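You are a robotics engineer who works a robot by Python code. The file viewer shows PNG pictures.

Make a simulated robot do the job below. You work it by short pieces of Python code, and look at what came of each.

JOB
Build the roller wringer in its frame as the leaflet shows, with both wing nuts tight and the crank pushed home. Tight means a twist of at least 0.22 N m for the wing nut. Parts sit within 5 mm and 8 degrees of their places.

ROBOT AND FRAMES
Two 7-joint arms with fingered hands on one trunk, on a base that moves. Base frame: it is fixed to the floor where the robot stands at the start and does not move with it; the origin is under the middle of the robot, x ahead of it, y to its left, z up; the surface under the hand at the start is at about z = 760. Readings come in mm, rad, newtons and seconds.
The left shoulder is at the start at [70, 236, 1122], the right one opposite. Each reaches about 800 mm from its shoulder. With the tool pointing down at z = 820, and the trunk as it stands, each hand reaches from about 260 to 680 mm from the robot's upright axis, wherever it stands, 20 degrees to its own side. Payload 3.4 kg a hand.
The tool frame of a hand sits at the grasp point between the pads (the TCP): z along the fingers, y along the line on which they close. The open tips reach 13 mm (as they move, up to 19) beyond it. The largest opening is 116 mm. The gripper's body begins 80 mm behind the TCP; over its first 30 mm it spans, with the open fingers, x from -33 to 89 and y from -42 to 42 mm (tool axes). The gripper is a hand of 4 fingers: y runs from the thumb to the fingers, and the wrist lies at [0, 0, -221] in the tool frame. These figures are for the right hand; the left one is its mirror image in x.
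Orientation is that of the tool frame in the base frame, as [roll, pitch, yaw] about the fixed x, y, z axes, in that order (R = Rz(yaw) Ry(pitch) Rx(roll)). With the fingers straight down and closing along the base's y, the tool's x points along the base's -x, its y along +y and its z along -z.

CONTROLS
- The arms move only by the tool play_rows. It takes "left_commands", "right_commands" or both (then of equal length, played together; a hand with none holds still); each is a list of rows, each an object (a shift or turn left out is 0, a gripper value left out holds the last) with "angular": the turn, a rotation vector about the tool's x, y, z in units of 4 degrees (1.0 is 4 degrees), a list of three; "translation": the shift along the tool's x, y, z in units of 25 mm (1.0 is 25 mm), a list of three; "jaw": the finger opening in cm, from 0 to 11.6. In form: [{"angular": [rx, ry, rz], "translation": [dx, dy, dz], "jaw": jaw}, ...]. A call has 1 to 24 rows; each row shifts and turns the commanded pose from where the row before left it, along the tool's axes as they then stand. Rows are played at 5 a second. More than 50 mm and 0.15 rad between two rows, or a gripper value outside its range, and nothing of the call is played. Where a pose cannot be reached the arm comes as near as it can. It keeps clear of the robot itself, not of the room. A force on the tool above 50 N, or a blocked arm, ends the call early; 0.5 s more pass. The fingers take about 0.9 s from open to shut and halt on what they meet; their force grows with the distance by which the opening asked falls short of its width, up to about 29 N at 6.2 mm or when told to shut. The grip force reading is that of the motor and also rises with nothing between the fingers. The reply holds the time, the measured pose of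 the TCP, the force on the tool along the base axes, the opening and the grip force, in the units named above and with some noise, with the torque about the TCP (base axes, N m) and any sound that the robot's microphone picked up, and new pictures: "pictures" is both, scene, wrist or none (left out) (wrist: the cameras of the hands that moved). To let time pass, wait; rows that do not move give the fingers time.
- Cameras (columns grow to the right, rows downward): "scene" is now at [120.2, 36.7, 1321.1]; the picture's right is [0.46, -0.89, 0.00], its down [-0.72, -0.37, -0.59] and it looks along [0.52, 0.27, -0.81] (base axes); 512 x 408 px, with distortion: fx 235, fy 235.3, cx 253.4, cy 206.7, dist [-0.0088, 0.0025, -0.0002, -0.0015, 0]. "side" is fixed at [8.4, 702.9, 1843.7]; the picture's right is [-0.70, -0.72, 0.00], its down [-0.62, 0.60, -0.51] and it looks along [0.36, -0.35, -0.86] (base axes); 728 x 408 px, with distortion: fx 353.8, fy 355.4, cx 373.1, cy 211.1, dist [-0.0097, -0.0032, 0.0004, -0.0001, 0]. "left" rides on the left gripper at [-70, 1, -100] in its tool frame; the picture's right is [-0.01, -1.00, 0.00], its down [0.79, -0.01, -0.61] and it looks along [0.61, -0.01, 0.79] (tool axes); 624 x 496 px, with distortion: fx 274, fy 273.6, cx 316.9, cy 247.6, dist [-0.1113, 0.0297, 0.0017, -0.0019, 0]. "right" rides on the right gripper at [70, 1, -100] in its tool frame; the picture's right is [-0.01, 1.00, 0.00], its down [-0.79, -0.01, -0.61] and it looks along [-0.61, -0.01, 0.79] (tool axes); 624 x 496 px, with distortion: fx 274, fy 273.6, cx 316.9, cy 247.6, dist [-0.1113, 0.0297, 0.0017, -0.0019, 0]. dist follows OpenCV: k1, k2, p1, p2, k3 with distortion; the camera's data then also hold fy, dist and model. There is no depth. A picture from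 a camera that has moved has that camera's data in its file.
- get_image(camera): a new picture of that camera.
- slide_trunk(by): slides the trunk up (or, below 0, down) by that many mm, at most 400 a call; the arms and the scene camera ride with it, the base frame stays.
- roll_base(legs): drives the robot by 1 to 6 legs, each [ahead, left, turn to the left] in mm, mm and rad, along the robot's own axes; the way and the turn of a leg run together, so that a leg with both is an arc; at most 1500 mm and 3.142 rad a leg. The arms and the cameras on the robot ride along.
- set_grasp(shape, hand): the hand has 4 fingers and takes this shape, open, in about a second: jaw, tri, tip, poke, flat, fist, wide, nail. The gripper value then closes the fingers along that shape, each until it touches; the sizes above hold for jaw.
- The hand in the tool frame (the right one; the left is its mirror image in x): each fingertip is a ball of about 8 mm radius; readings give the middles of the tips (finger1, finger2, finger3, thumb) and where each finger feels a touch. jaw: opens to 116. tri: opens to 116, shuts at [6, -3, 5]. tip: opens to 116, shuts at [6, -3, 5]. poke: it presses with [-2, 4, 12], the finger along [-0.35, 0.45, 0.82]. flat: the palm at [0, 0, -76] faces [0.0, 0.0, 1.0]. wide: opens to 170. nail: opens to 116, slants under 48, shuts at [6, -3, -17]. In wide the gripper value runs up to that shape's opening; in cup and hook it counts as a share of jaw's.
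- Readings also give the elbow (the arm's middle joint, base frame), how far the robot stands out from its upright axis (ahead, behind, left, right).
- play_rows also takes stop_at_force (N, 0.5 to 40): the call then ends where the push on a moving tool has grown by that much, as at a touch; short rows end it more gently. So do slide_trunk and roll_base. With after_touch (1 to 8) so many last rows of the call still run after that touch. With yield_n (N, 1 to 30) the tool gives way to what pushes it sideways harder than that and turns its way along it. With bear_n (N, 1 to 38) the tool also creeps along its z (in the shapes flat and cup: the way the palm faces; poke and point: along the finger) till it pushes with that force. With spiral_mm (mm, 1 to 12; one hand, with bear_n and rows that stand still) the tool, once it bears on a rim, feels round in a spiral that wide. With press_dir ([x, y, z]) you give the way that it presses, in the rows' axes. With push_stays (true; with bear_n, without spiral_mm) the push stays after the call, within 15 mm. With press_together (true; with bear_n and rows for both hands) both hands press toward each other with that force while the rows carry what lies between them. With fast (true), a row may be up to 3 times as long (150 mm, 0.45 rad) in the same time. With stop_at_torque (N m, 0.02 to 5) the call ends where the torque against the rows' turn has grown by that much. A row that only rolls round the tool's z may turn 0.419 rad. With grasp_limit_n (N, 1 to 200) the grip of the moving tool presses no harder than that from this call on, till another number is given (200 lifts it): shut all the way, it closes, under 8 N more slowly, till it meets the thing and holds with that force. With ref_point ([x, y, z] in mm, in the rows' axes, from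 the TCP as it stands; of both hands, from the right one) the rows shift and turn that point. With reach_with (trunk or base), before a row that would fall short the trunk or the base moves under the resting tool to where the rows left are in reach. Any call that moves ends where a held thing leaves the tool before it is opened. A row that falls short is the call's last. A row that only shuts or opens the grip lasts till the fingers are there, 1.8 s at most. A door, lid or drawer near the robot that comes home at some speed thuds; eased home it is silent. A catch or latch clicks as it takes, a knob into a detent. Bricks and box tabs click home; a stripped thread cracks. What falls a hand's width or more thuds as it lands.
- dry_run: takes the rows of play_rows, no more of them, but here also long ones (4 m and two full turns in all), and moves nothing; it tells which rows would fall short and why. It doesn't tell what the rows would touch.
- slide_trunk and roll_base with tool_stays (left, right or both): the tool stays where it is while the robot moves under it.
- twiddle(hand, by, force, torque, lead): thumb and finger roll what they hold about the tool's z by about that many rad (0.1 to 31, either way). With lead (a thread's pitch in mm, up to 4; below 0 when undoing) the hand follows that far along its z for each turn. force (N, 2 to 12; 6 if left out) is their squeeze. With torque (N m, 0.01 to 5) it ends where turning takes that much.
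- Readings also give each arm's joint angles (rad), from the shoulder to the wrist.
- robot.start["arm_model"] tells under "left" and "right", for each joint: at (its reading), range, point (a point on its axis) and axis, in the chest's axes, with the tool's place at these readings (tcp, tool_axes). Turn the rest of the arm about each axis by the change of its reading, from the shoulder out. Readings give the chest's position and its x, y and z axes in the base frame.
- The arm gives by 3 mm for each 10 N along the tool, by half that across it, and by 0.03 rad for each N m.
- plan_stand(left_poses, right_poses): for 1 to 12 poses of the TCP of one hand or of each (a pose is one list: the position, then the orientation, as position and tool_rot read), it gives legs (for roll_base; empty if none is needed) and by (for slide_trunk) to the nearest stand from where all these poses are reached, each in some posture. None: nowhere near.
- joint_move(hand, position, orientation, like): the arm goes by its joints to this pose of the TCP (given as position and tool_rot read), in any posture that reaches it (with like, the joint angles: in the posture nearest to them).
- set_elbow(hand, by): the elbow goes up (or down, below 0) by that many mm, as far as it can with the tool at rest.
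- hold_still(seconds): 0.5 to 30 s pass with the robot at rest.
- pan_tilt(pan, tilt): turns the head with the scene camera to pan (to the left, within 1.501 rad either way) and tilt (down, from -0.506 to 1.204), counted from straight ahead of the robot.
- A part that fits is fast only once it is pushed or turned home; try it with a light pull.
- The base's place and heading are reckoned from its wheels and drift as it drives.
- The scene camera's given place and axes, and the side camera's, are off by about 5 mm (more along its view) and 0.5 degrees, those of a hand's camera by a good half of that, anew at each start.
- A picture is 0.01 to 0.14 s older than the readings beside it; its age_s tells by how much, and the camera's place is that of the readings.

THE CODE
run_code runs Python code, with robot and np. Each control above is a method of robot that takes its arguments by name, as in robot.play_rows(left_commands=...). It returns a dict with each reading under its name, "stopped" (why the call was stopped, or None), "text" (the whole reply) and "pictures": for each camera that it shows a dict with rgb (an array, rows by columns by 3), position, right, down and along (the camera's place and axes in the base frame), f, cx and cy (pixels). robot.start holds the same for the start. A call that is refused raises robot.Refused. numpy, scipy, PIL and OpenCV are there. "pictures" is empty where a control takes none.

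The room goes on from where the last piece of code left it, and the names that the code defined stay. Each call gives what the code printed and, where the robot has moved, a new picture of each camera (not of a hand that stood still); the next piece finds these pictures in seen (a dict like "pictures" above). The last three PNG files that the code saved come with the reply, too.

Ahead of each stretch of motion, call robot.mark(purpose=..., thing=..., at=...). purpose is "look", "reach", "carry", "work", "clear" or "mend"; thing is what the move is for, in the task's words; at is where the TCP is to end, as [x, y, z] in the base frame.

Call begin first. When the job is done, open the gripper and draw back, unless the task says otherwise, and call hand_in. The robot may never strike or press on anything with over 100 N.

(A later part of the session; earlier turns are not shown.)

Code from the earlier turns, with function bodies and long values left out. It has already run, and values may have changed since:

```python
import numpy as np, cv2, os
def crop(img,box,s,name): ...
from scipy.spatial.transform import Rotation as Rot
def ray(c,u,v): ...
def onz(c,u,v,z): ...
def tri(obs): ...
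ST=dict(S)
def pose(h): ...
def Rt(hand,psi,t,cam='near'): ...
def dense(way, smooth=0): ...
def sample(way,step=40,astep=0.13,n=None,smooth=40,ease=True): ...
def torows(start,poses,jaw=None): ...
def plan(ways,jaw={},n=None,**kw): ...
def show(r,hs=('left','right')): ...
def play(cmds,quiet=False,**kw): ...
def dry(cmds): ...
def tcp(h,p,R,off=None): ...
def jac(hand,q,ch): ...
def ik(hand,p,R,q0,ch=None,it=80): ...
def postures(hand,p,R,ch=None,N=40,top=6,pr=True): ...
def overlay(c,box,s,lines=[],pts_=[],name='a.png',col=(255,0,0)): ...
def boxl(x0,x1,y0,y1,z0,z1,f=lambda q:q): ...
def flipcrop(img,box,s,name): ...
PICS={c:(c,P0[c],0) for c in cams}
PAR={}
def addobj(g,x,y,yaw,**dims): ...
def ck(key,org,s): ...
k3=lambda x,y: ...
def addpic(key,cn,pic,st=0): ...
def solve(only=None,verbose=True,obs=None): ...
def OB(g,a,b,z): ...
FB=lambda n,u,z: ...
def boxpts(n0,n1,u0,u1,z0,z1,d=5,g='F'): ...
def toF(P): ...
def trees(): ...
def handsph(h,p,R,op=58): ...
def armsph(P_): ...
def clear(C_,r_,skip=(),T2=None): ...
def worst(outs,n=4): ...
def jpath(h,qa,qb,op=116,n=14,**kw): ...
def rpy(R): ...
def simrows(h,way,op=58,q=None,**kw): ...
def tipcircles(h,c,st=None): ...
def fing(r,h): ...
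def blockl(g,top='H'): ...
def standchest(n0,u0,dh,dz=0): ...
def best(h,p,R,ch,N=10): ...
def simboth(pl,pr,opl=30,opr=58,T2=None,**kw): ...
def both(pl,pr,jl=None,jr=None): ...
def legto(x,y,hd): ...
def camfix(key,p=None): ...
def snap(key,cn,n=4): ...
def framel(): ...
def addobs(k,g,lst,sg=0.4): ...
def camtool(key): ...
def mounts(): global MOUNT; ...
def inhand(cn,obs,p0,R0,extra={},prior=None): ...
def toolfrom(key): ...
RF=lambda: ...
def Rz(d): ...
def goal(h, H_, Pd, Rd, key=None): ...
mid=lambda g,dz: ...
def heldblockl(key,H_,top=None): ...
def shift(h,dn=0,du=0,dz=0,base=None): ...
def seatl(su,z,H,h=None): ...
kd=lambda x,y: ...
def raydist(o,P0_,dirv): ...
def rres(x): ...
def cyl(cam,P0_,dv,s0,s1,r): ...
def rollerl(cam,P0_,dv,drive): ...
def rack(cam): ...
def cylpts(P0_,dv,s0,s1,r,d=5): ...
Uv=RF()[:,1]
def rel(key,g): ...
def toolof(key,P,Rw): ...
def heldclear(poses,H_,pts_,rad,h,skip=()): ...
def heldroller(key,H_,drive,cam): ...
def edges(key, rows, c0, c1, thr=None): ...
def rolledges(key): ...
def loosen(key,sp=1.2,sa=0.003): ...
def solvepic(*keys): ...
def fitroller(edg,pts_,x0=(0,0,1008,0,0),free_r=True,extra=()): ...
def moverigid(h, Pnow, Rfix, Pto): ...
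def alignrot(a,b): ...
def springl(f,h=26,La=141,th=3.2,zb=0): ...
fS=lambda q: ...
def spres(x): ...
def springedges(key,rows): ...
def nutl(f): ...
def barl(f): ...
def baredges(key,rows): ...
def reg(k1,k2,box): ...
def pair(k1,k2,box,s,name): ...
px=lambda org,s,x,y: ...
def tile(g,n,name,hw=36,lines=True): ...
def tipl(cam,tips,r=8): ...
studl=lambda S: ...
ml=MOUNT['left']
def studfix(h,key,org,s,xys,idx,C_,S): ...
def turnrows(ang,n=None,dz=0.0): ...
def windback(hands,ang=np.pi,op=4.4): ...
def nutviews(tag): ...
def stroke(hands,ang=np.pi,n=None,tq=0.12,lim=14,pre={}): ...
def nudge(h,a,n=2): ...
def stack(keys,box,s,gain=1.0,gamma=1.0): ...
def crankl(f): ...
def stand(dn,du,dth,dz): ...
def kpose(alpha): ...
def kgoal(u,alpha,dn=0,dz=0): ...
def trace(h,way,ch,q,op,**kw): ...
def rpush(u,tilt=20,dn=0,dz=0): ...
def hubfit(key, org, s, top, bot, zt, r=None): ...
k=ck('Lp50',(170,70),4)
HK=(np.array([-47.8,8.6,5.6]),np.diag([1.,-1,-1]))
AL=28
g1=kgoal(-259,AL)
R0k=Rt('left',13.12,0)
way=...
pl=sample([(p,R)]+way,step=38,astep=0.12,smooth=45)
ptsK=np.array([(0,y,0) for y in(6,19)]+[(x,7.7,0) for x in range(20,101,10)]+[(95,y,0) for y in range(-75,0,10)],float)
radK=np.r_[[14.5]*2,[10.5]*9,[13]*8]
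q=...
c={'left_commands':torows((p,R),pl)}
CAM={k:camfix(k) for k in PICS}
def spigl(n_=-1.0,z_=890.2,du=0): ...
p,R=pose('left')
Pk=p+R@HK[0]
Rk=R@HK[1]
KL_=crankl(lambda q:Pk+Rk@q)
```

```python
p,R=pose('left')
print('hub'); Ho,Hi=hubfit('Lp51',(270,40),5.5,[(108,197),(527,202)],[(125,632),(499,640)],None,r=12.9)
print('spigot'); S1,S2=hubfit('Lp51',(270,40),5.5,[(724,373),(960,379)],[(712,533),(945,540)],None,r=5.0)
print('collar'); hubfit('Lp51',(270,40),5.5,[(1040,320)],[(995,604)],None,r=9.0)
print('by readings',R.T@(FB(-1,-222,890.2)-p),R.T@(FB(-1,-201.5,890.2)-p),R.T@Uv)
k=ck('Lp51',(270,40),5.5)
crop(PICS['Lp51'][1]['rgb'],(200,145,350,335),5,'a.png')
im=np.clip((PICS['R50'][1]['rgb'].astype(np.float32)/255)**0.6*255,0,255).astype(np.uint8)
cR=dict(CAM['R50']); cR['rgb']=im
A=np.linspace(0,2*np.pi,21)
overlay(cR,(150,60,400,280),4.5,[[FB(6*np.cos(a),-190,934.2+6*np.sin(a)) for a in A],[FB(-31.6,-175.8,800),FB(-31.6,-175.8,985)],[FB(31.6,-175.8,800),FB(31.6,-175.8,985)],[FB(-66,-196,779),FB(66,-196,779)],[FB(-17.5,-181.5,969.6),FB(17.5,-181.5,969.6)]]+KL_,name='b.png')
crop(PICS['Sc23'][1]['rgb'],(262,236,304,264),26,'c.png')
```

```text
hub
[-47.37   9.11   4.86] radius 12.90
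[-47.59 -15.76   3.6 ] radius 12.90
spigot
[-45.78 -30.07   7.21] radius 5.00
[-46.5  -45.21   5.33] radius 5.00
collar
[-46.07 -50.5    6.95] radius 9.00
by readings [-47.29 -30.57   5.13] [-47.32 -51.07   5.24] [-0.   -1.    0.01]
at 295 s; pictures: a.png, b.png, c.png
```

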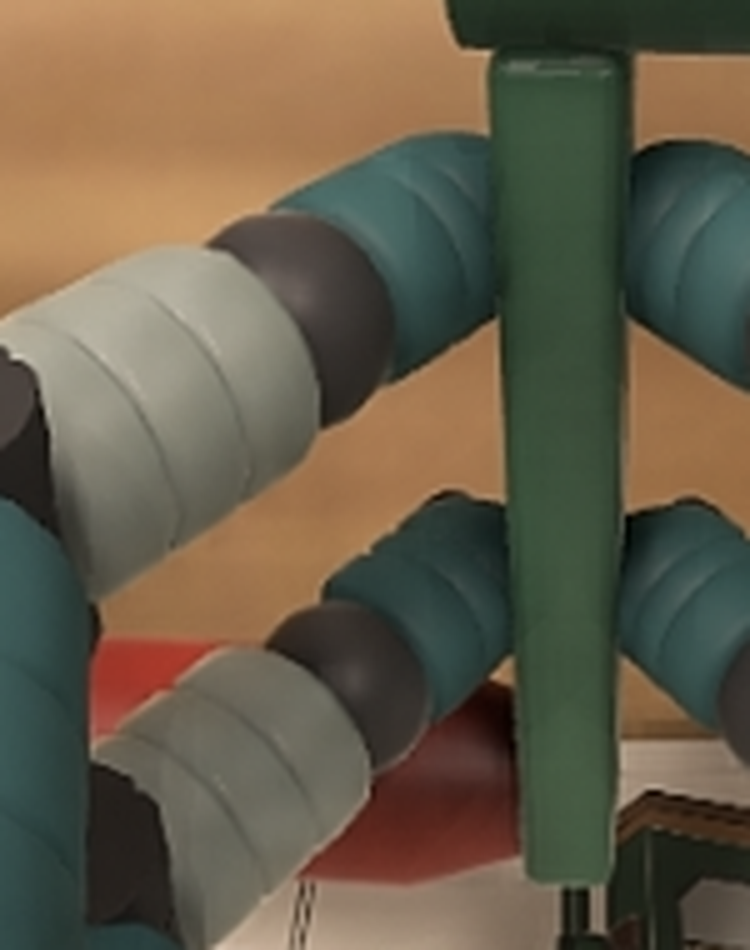

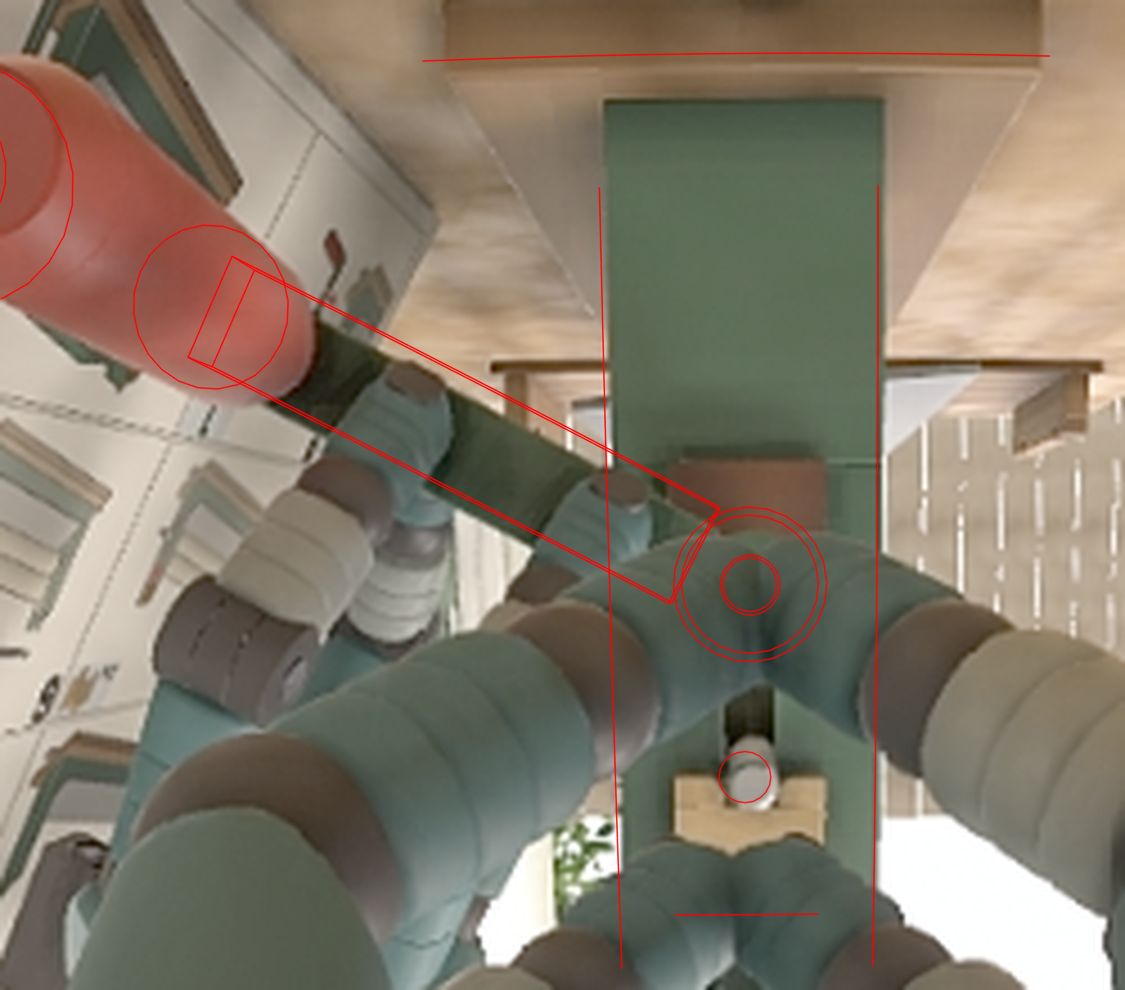

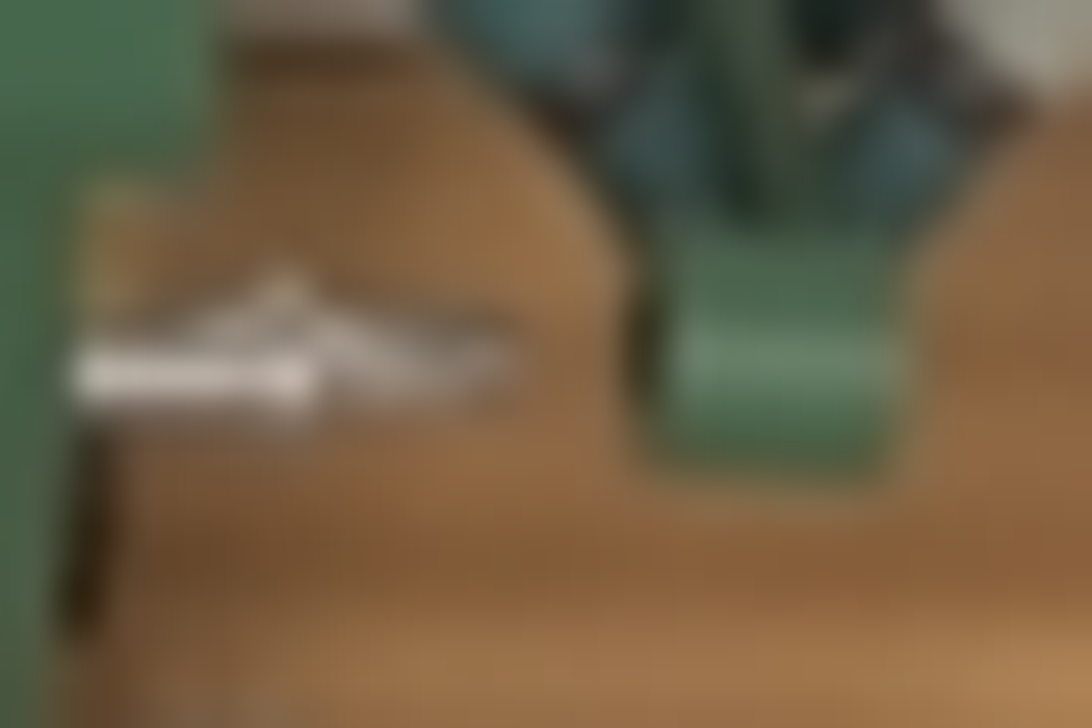

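```python
p,R=pose('left')
ax=np.array([-0.009,-1,-0.045]); ax/=np.linalg.norm(ax); ax=R@ax
v=np.cross(ax,Uv); Rfix=Rot.from_rotvec(v/np.linalg.norm(v)*np.arcsin(np.linalg.norm(v))).as_matrix()
Hin=np.array([-47.6,-15.8,3.7]); Pin=p+R@Hin
Pto=Pin+R@np.array([1.4,0,2.0])
g0=moverigid('left',Pin,Rfix,Pto+Uv*5)
w=[g0]+[(g0[0]+Uv*s,g0[1]) for s in(5,9,13,17,21,25,29,33)]
robot.mark(purpose='work',thing='crank',at=(g0[0]+Uv*30).round().tolist())
r=play({'left_commands':torows((p,R),w)},stop_at_force=5)
p,R=pose('left'); print('mouth',toF(p+R@Hin),'F',RF().T@np.array(r['left_force']),'M',RF().T@np.array(r['left_moment']))
print([l for l in r['text'].split('\n') if 'sound' in l])
snap('Lp52','left',4); snap('Sc24','scene',5)
crop(PICS['Lp52'][1]['rgb'],(270,40,480,180),5.5,'a.png')
crop(PICS['Sc24'][1]['rgb'],(255,215,335,275),13,'b.png')
```

```text
t 297.6 stopped: stopped in row 9 (left hand): the force on the tool changed by as much as was asked; the commanded pose now lies on the row's line, as far along as the tool got
left p [552.0, 165.0, 871.7] rpy [176.7  28.1  12.5] F [0.1, -2.9, -2.4] M [-0.08, -0.01, -0.06] open 3.7 g 28.9
   q [0.944, 0.567, -1.234, 1.323, 1.545, -1.56, -0.415] elbow [457.2, 429.5, 1124.6]
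  > left_touch: [[-18.7, 6.2, 5.3], [18.9, 6.0, 4.5], [19.5, -3.7, 3.8], [-19.5, -5.0, 3.1]]
  > left joints allow a turn about the tool's z of: [2.443, -3.316]
  > heard: snap
  > stopped in row 9 (left hand): the force on the tool changed by as much as was asked; the commanded pose now lies on the row's line, as far along as the tool got
mouth [   0.46 -201.25  890.04] F [-0.56 -2.85 -2.4 ] M [-0.08  0.01 -0.06]
[]
at 298 s; pictures: scene, left, side, a.png, b.png
```

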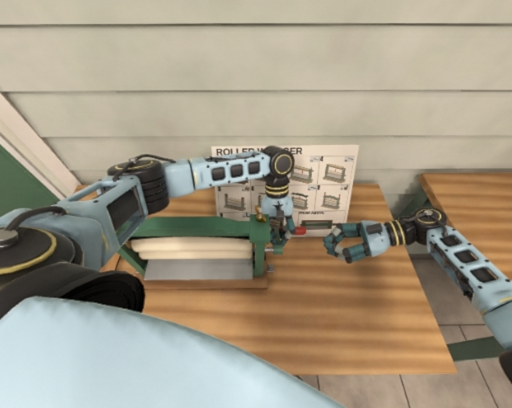

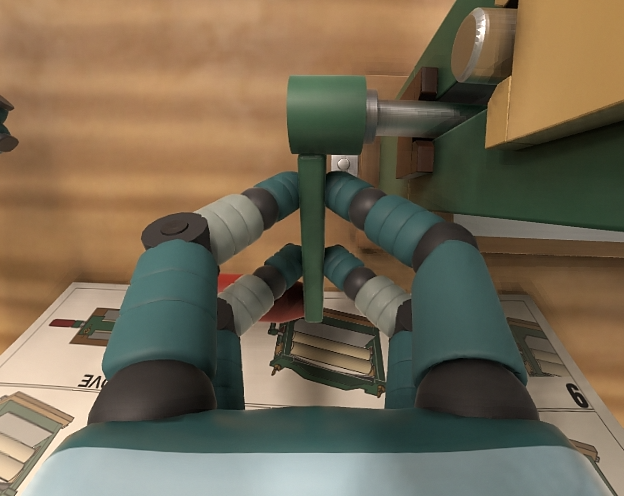

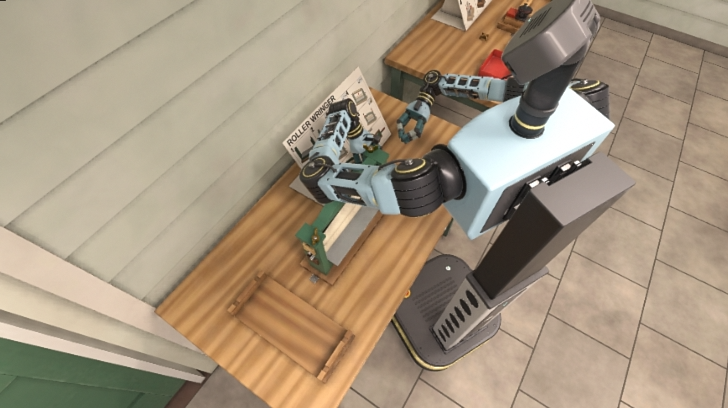

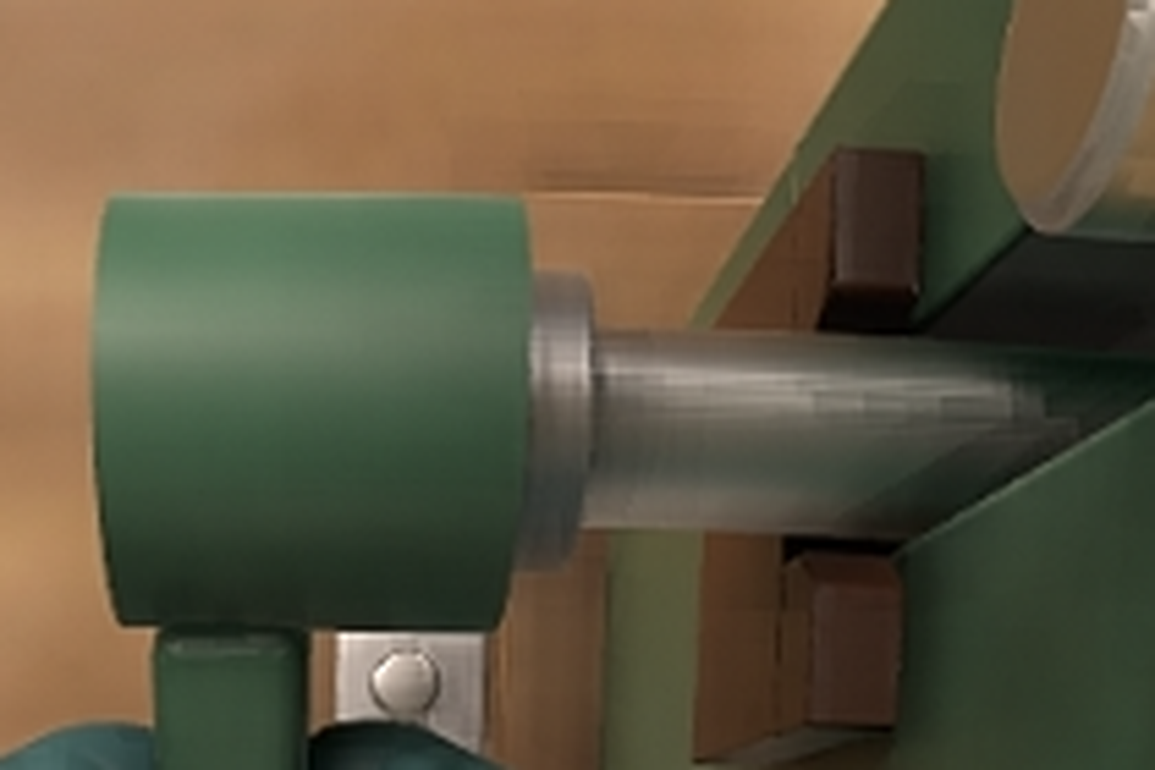

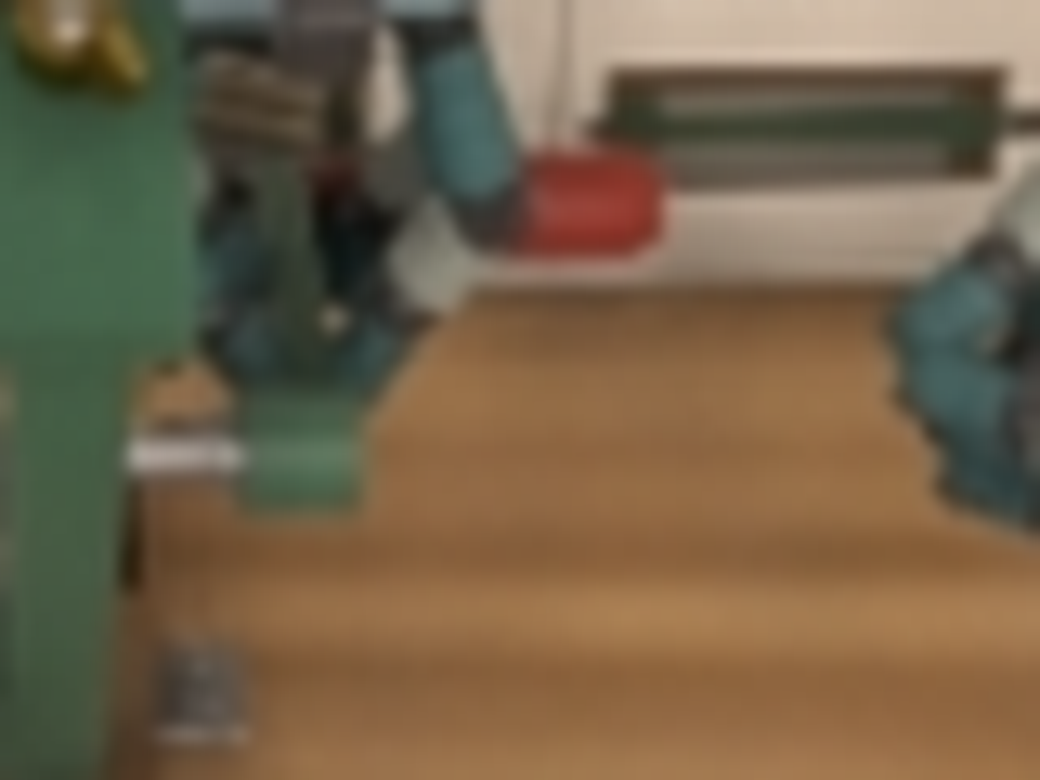

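```python
def lstep(du,**kw):
    p,R=pose('left'); r=robot.play_rows(left_commands=torows((p,R),[(p+Uv*du,R)])+[{},{}],**kw); ST.update(r)
    p,R=pose('left'); print('mouth',toF(p+R@Hin),'F',RF().T@np.array(r['left_mean force']) if 'left_mean force' in r else RF().T@np.array(r['left_force']),'M',RF().T@np.array(r['left_moment']),r['stopped'],[l for l in r['text'].split('\n') if 'heard' in l]); return r
r=lstep(2.5)
snap('Lp53','left',2)
r=lstep(-5.5)
snap('Lp54','left',2)
pair('Lp53','Lp54',(280,60,440,180),5,'a.png')
```

```text
mouth [   0.38 -201.12  890.04] F [ 0.04 -5.2  -2.34] M [-0.06  0.   -0.07] None []
mouth [   0.43 -201.47  889.98] F [-0.11  2.09 -1.56] M [-0.03  0.1  -0.04] None []
at 299 s; pictures: scene, side, a.png
```

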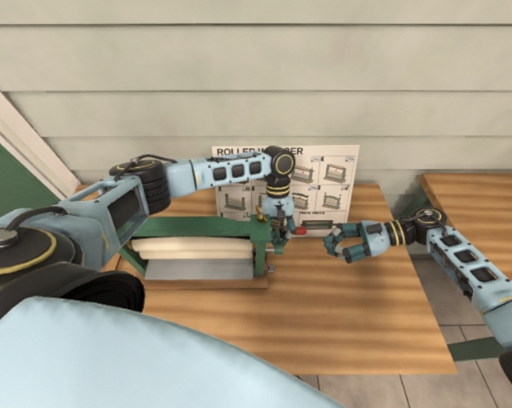

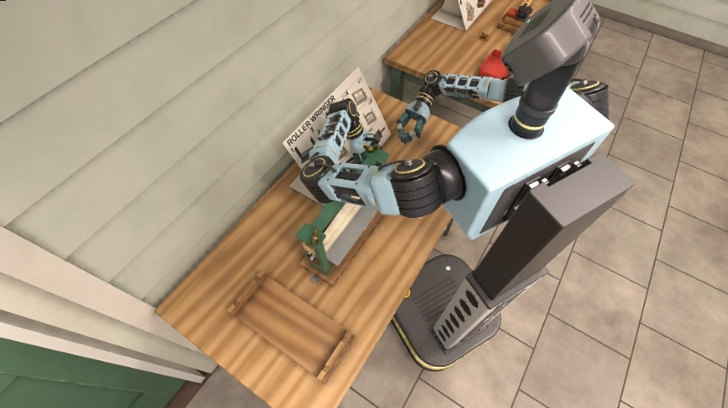

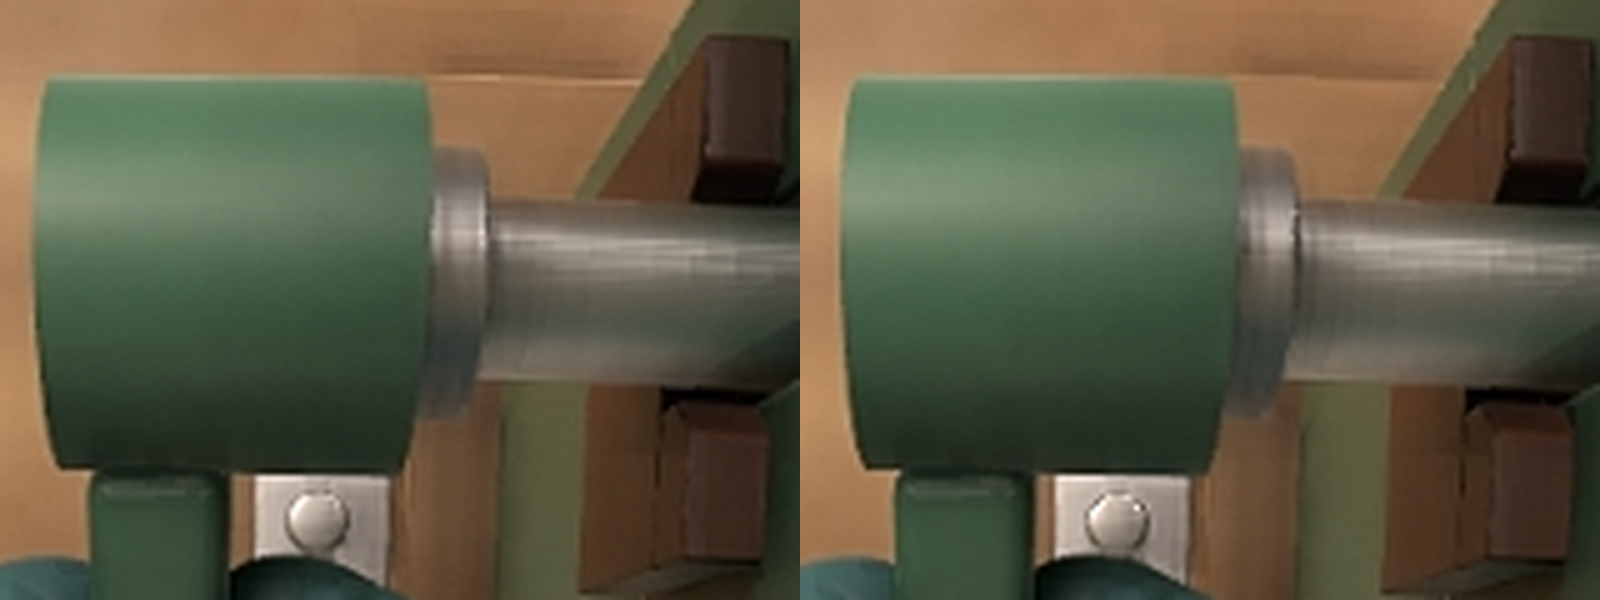

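```python
p,R=pose('left')
robot.mark(purpose='clear',thing='crank',at=(p-R[:,2]*40).round().tolist())
r=robot.play_rows(left_commands=torows((p,R),[(p+Uv*2.5,R)])+[{'jaw':2.0}]); ST.update(r); show(r,['left'])
snap('Lp55','left',2); snap('R51','right',2); snap('Sc25','scene',3)
crop(PICS['R51'][1]['rgb'],(130,0,430,280),3.5,'a.png')
```

```text
t 300.3 stopped: None
left p [552.4, 164.7, 872.1] rpy [177.   28.   12.5] F [1.9, -1.7, -0.6] M [0.05, 0.05, -0.06] open 19.5 g 0.0
   q [0.946, 0.562, -1.232, 1.318, 1.543, -1.566, -0.412] elbow [458.0, 431.2, 1130.2]
  > left_touch: [-, -, -, [-24.7, -41.4, -20.8]]
  > left joints allow a turn about the tool's z of: [2.443, -3.316]
at 300 s; pictures: scene, left, side, a.png
```

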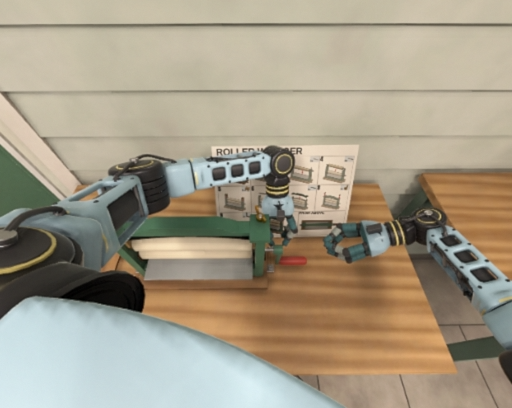

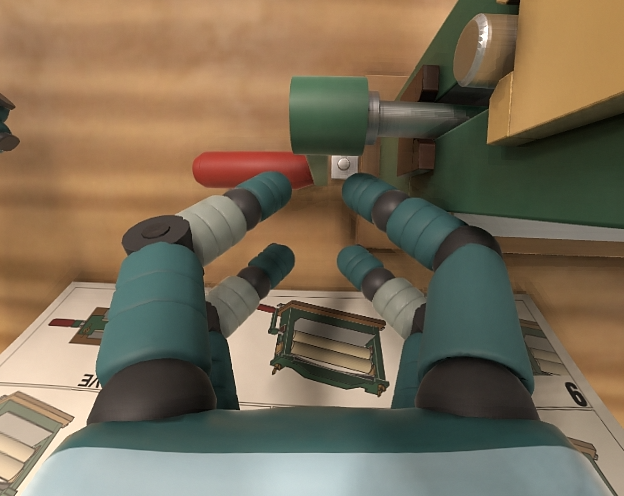

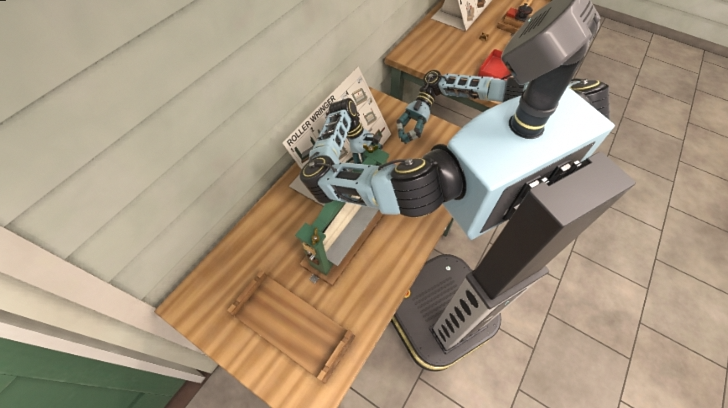

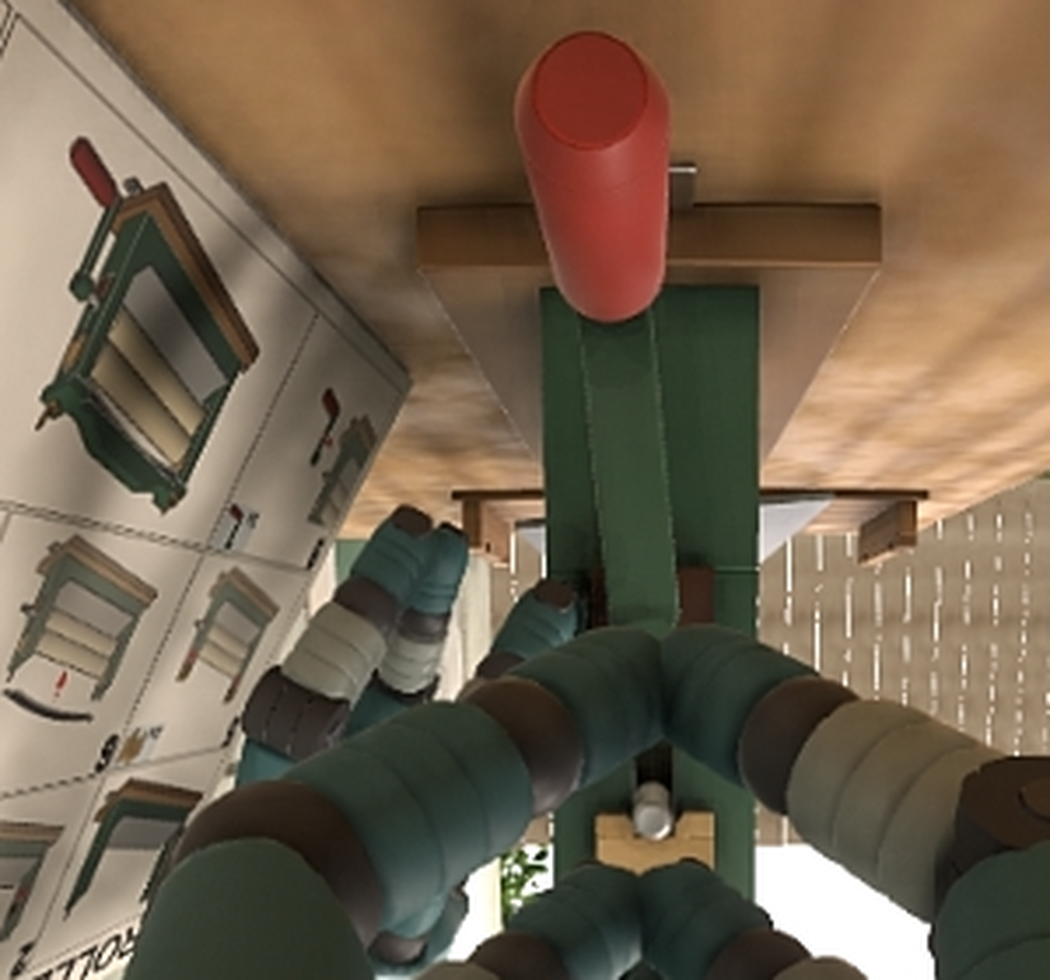

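```python
pL,RL=pose('left'); pR,RR=pose('right')
Rup=Rt('left',5,0)
wl=[(pL+RF()@np.array([14,-14,8]),RL),(FB(80,-255,950),kgoal(-259,18)[1]),(FB(60,-270,1075),Rup),(FB(-60,-250,1120),Rt('left',-10,0))]
wr=[(pR+RF()@np.array([-30,-40,10]),RR),(FB(-110,-450,960),Rt('right',80,45))]
n=len(sample([(pL,RL)]+wl,step=32,astep=0.12,smooth=20))
pl=sample([(pL,RL)]+wl,step=32,astep=0.12,smooth=20,n=n); pr=sample([(pR,RR)]+wr,step=32,n=n)
simboth(pl,pr,20,2)
c,pl,pr=both(pl,pr,jl=[None]*4+[50]+[None]*(n-5),jr=[None]*4+[50]+[None]*(n-5))
rr=dry(c)
if 'every row' in rr['text']:
    robot.mark(purpose='clear',thing='crank',at=wl[-1][0].round().tolist())
    r=play(c)
    snap('Lp56','left',3); snap('R52','right',3); snap('Sc26','scene',6); snap('Sd6','side',4)
    crop(PICS['Sc26'][1]['rgb'],(85,195,335,305),5,'a.png')
    crop(PICS['Sd6'][1]['rgb'],(220,60,440,390),4,'b.png')
```

```text
ikerr [0. 0.] arms apart 84 
 L [('postR', 20), ('ro1', 21), ('bar', 22), ('LB', 31)] [ 1.39  0.46 -1.14  2.05  1.58 -1.95  0.07] 
 R [('table', 109), ('ro1', 114), ('leaflet', 139), ('LB', 153)] [ 0.86  1.16 -1.2   1.89 -1.17  1.    0.33]
12 rows; every row is in reach
left fingertips at the last pose, as now bent (base frame): [[434.0, 96.0, 1114.0], [472.0, 89.0, 1114.0], [478.0, 124.0, 1115.0], [442.0, 131.0, 1114.0]]
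right fingertips at the last pose, as now bent (base frame): [[446.0, -105.0, 944.0], [454.0, -79.0, 971.0], [464.0, -81.0, 971.0], [457.0, -106.0, 945.0]]
t 304.0 stopped: None
left p [456.0, 110.4, 1119.3] rpy [-179.8   -0.2  -10. ] F [0.3, -0.2, -0.4] M [0.0, 0.0, -0.03] open 49.0 g 0.1
   q [1.621, 0.525, -1.361, 2.065, 1.717, -1.758, 0.073] elbow [499.7, 407.5, 1281.6]
right p [454.1, -96.6, 962.3] rpy [-179.8   45.3  -99.8] F [-0.2, 0.1, 0.5] M [0.02, 0.0, 0.01] open 49.9 g 0.0
   q [0.85, 1.169, -1.187, 1.899, -1.168, 1.002, 0.326] elbow [146.9, -352.4, 1182.6]
  > left joints allow a turn about the tool's z of: [2.967, -2.967]
  > right joints allow a turn about the tool's z of: [2.618, -3.316]
at 304 s; pictures: scene, right, left, side, a.png, b.png
```

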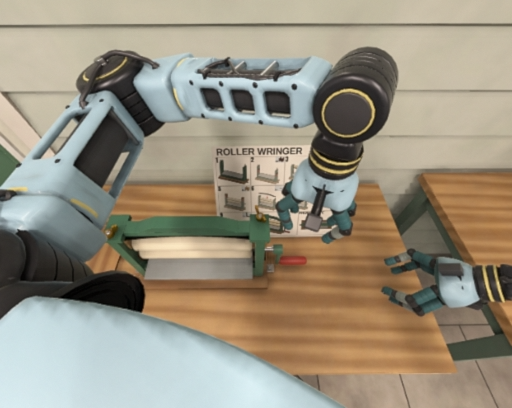

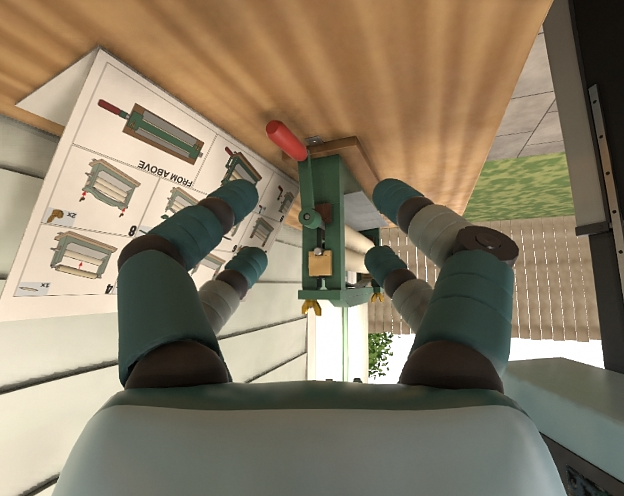

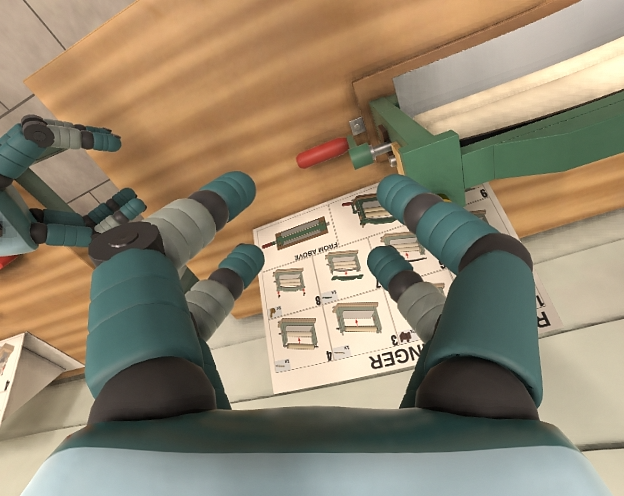

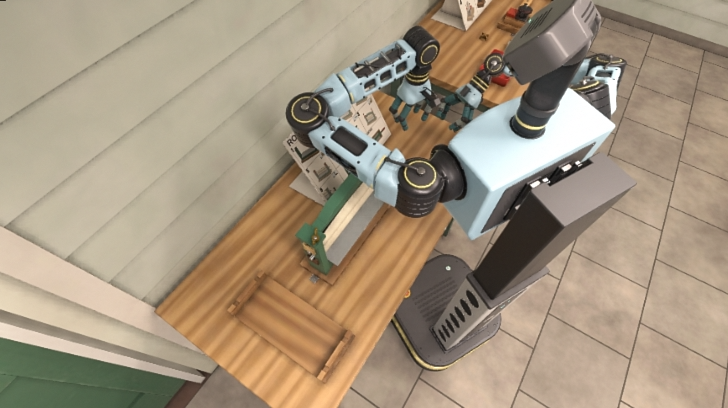

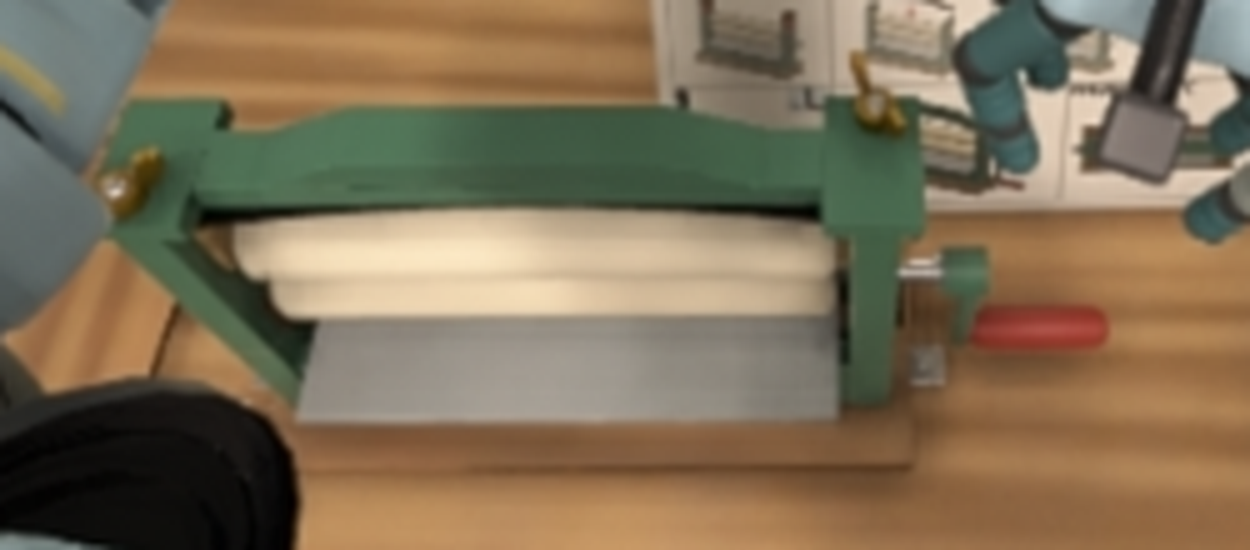

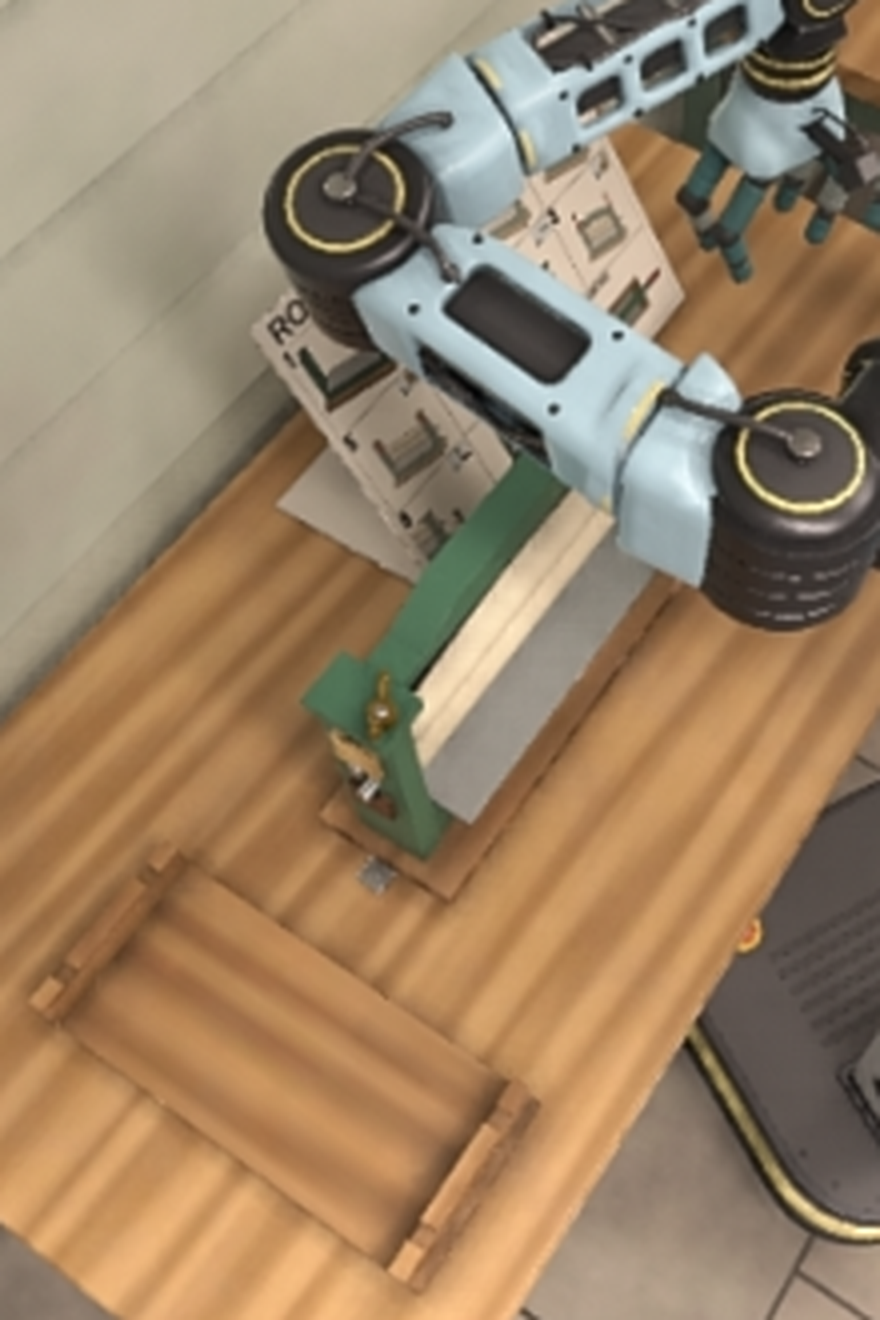

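```python
CAM={k:camfix(k) for k in PICS}
KLf=crankl(lambda q:FB(-1,-226.6,890.2)+kpose(90)@q)
im=np.clip((PICS['R52'][1]['rgb'].astype(np.float32)/255)**0.7*255,0,255).astype(np.uint8)
crop(im,(255,110,400,325),5.5,'a.png')
overlay(CAM['Lp56'],(285,90,475,215),6,KLf,name='b.png')
P_,e=tri([(CAM['R52'],273,127),(CAM['Lp56'],299,161),(CAM['Sc26'],306,260.5)]); q=toF(P_); print(q,e,'angle from hanging',np.degrees(np.arctan2(q[0]+1,890.2-q[2])))
k=ck('R51',(130,0),3.5); print(toF(onz(CAM['R51'],*k(590,90)[1:],795.5)))
```

```text
[   7.59 -306.3   797.09] [[-0.2, 0.1], [-1.0, 0.2], [-0.5, 0.0]] angle from hanging 5.272688980299365
[   9.08 -306.75  795.5 ]
at 304 s; pictures: a.png, b.png
```

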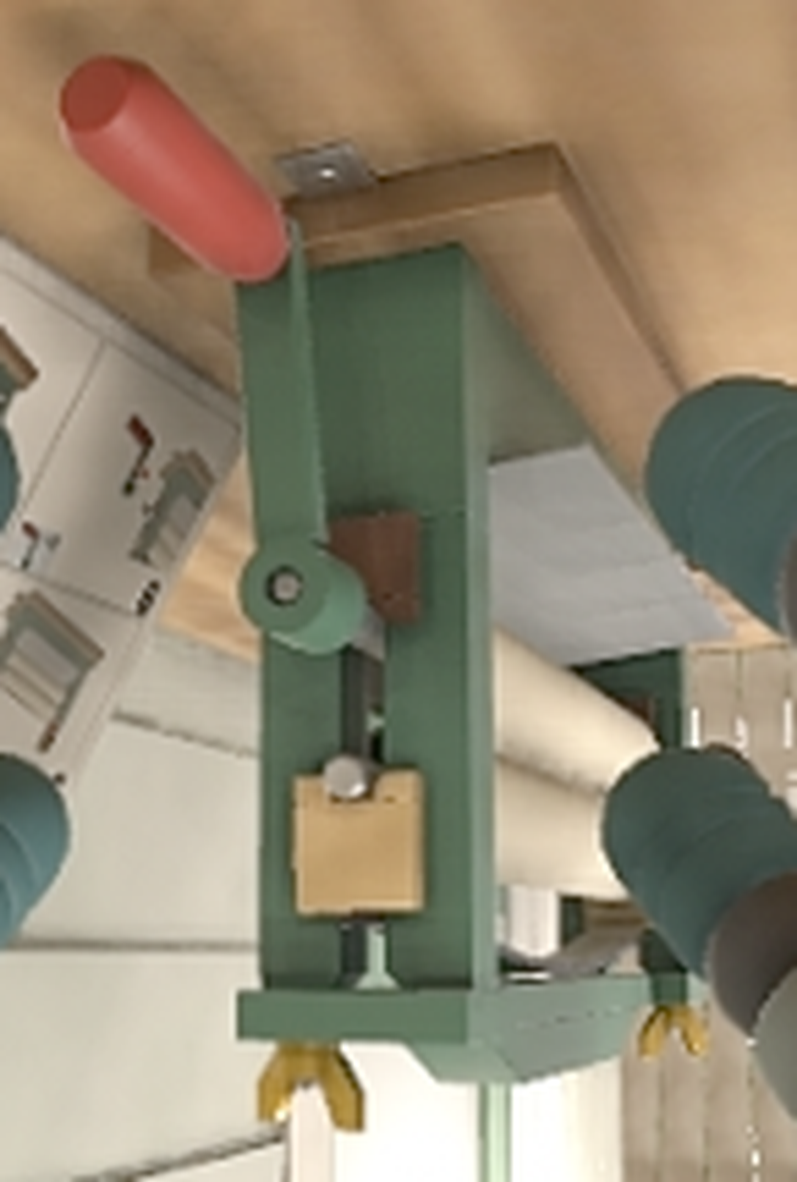

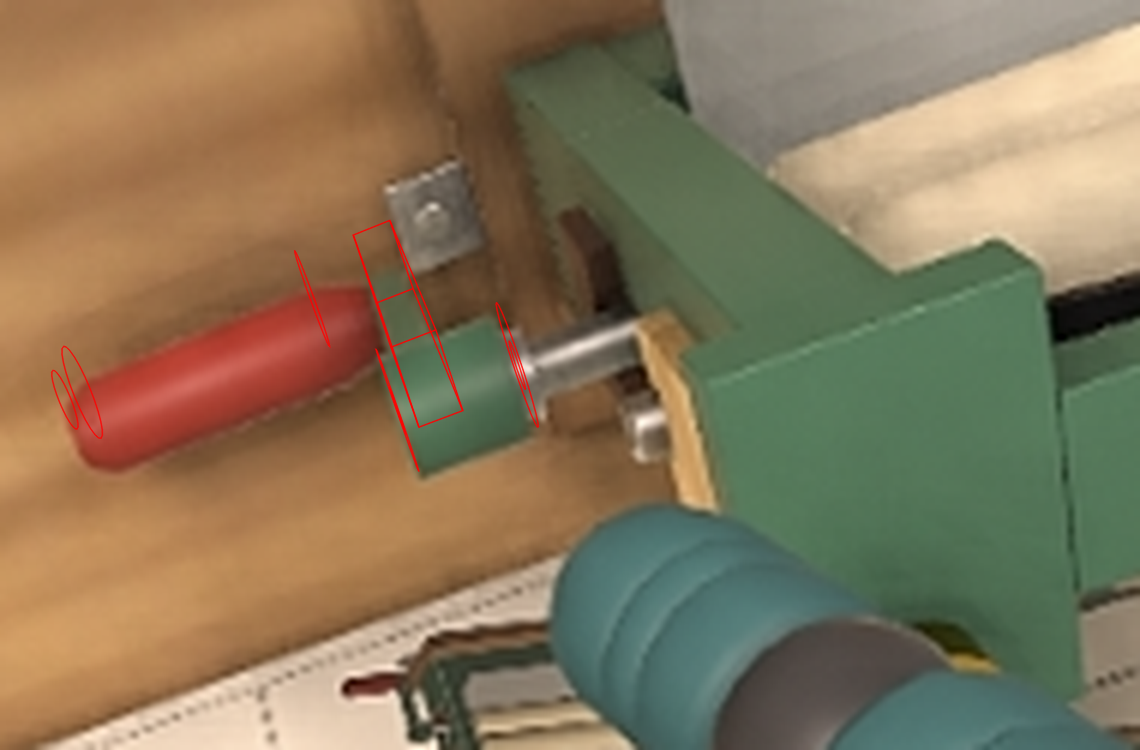

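Request:
hand_in()

```text
Handed in.
```

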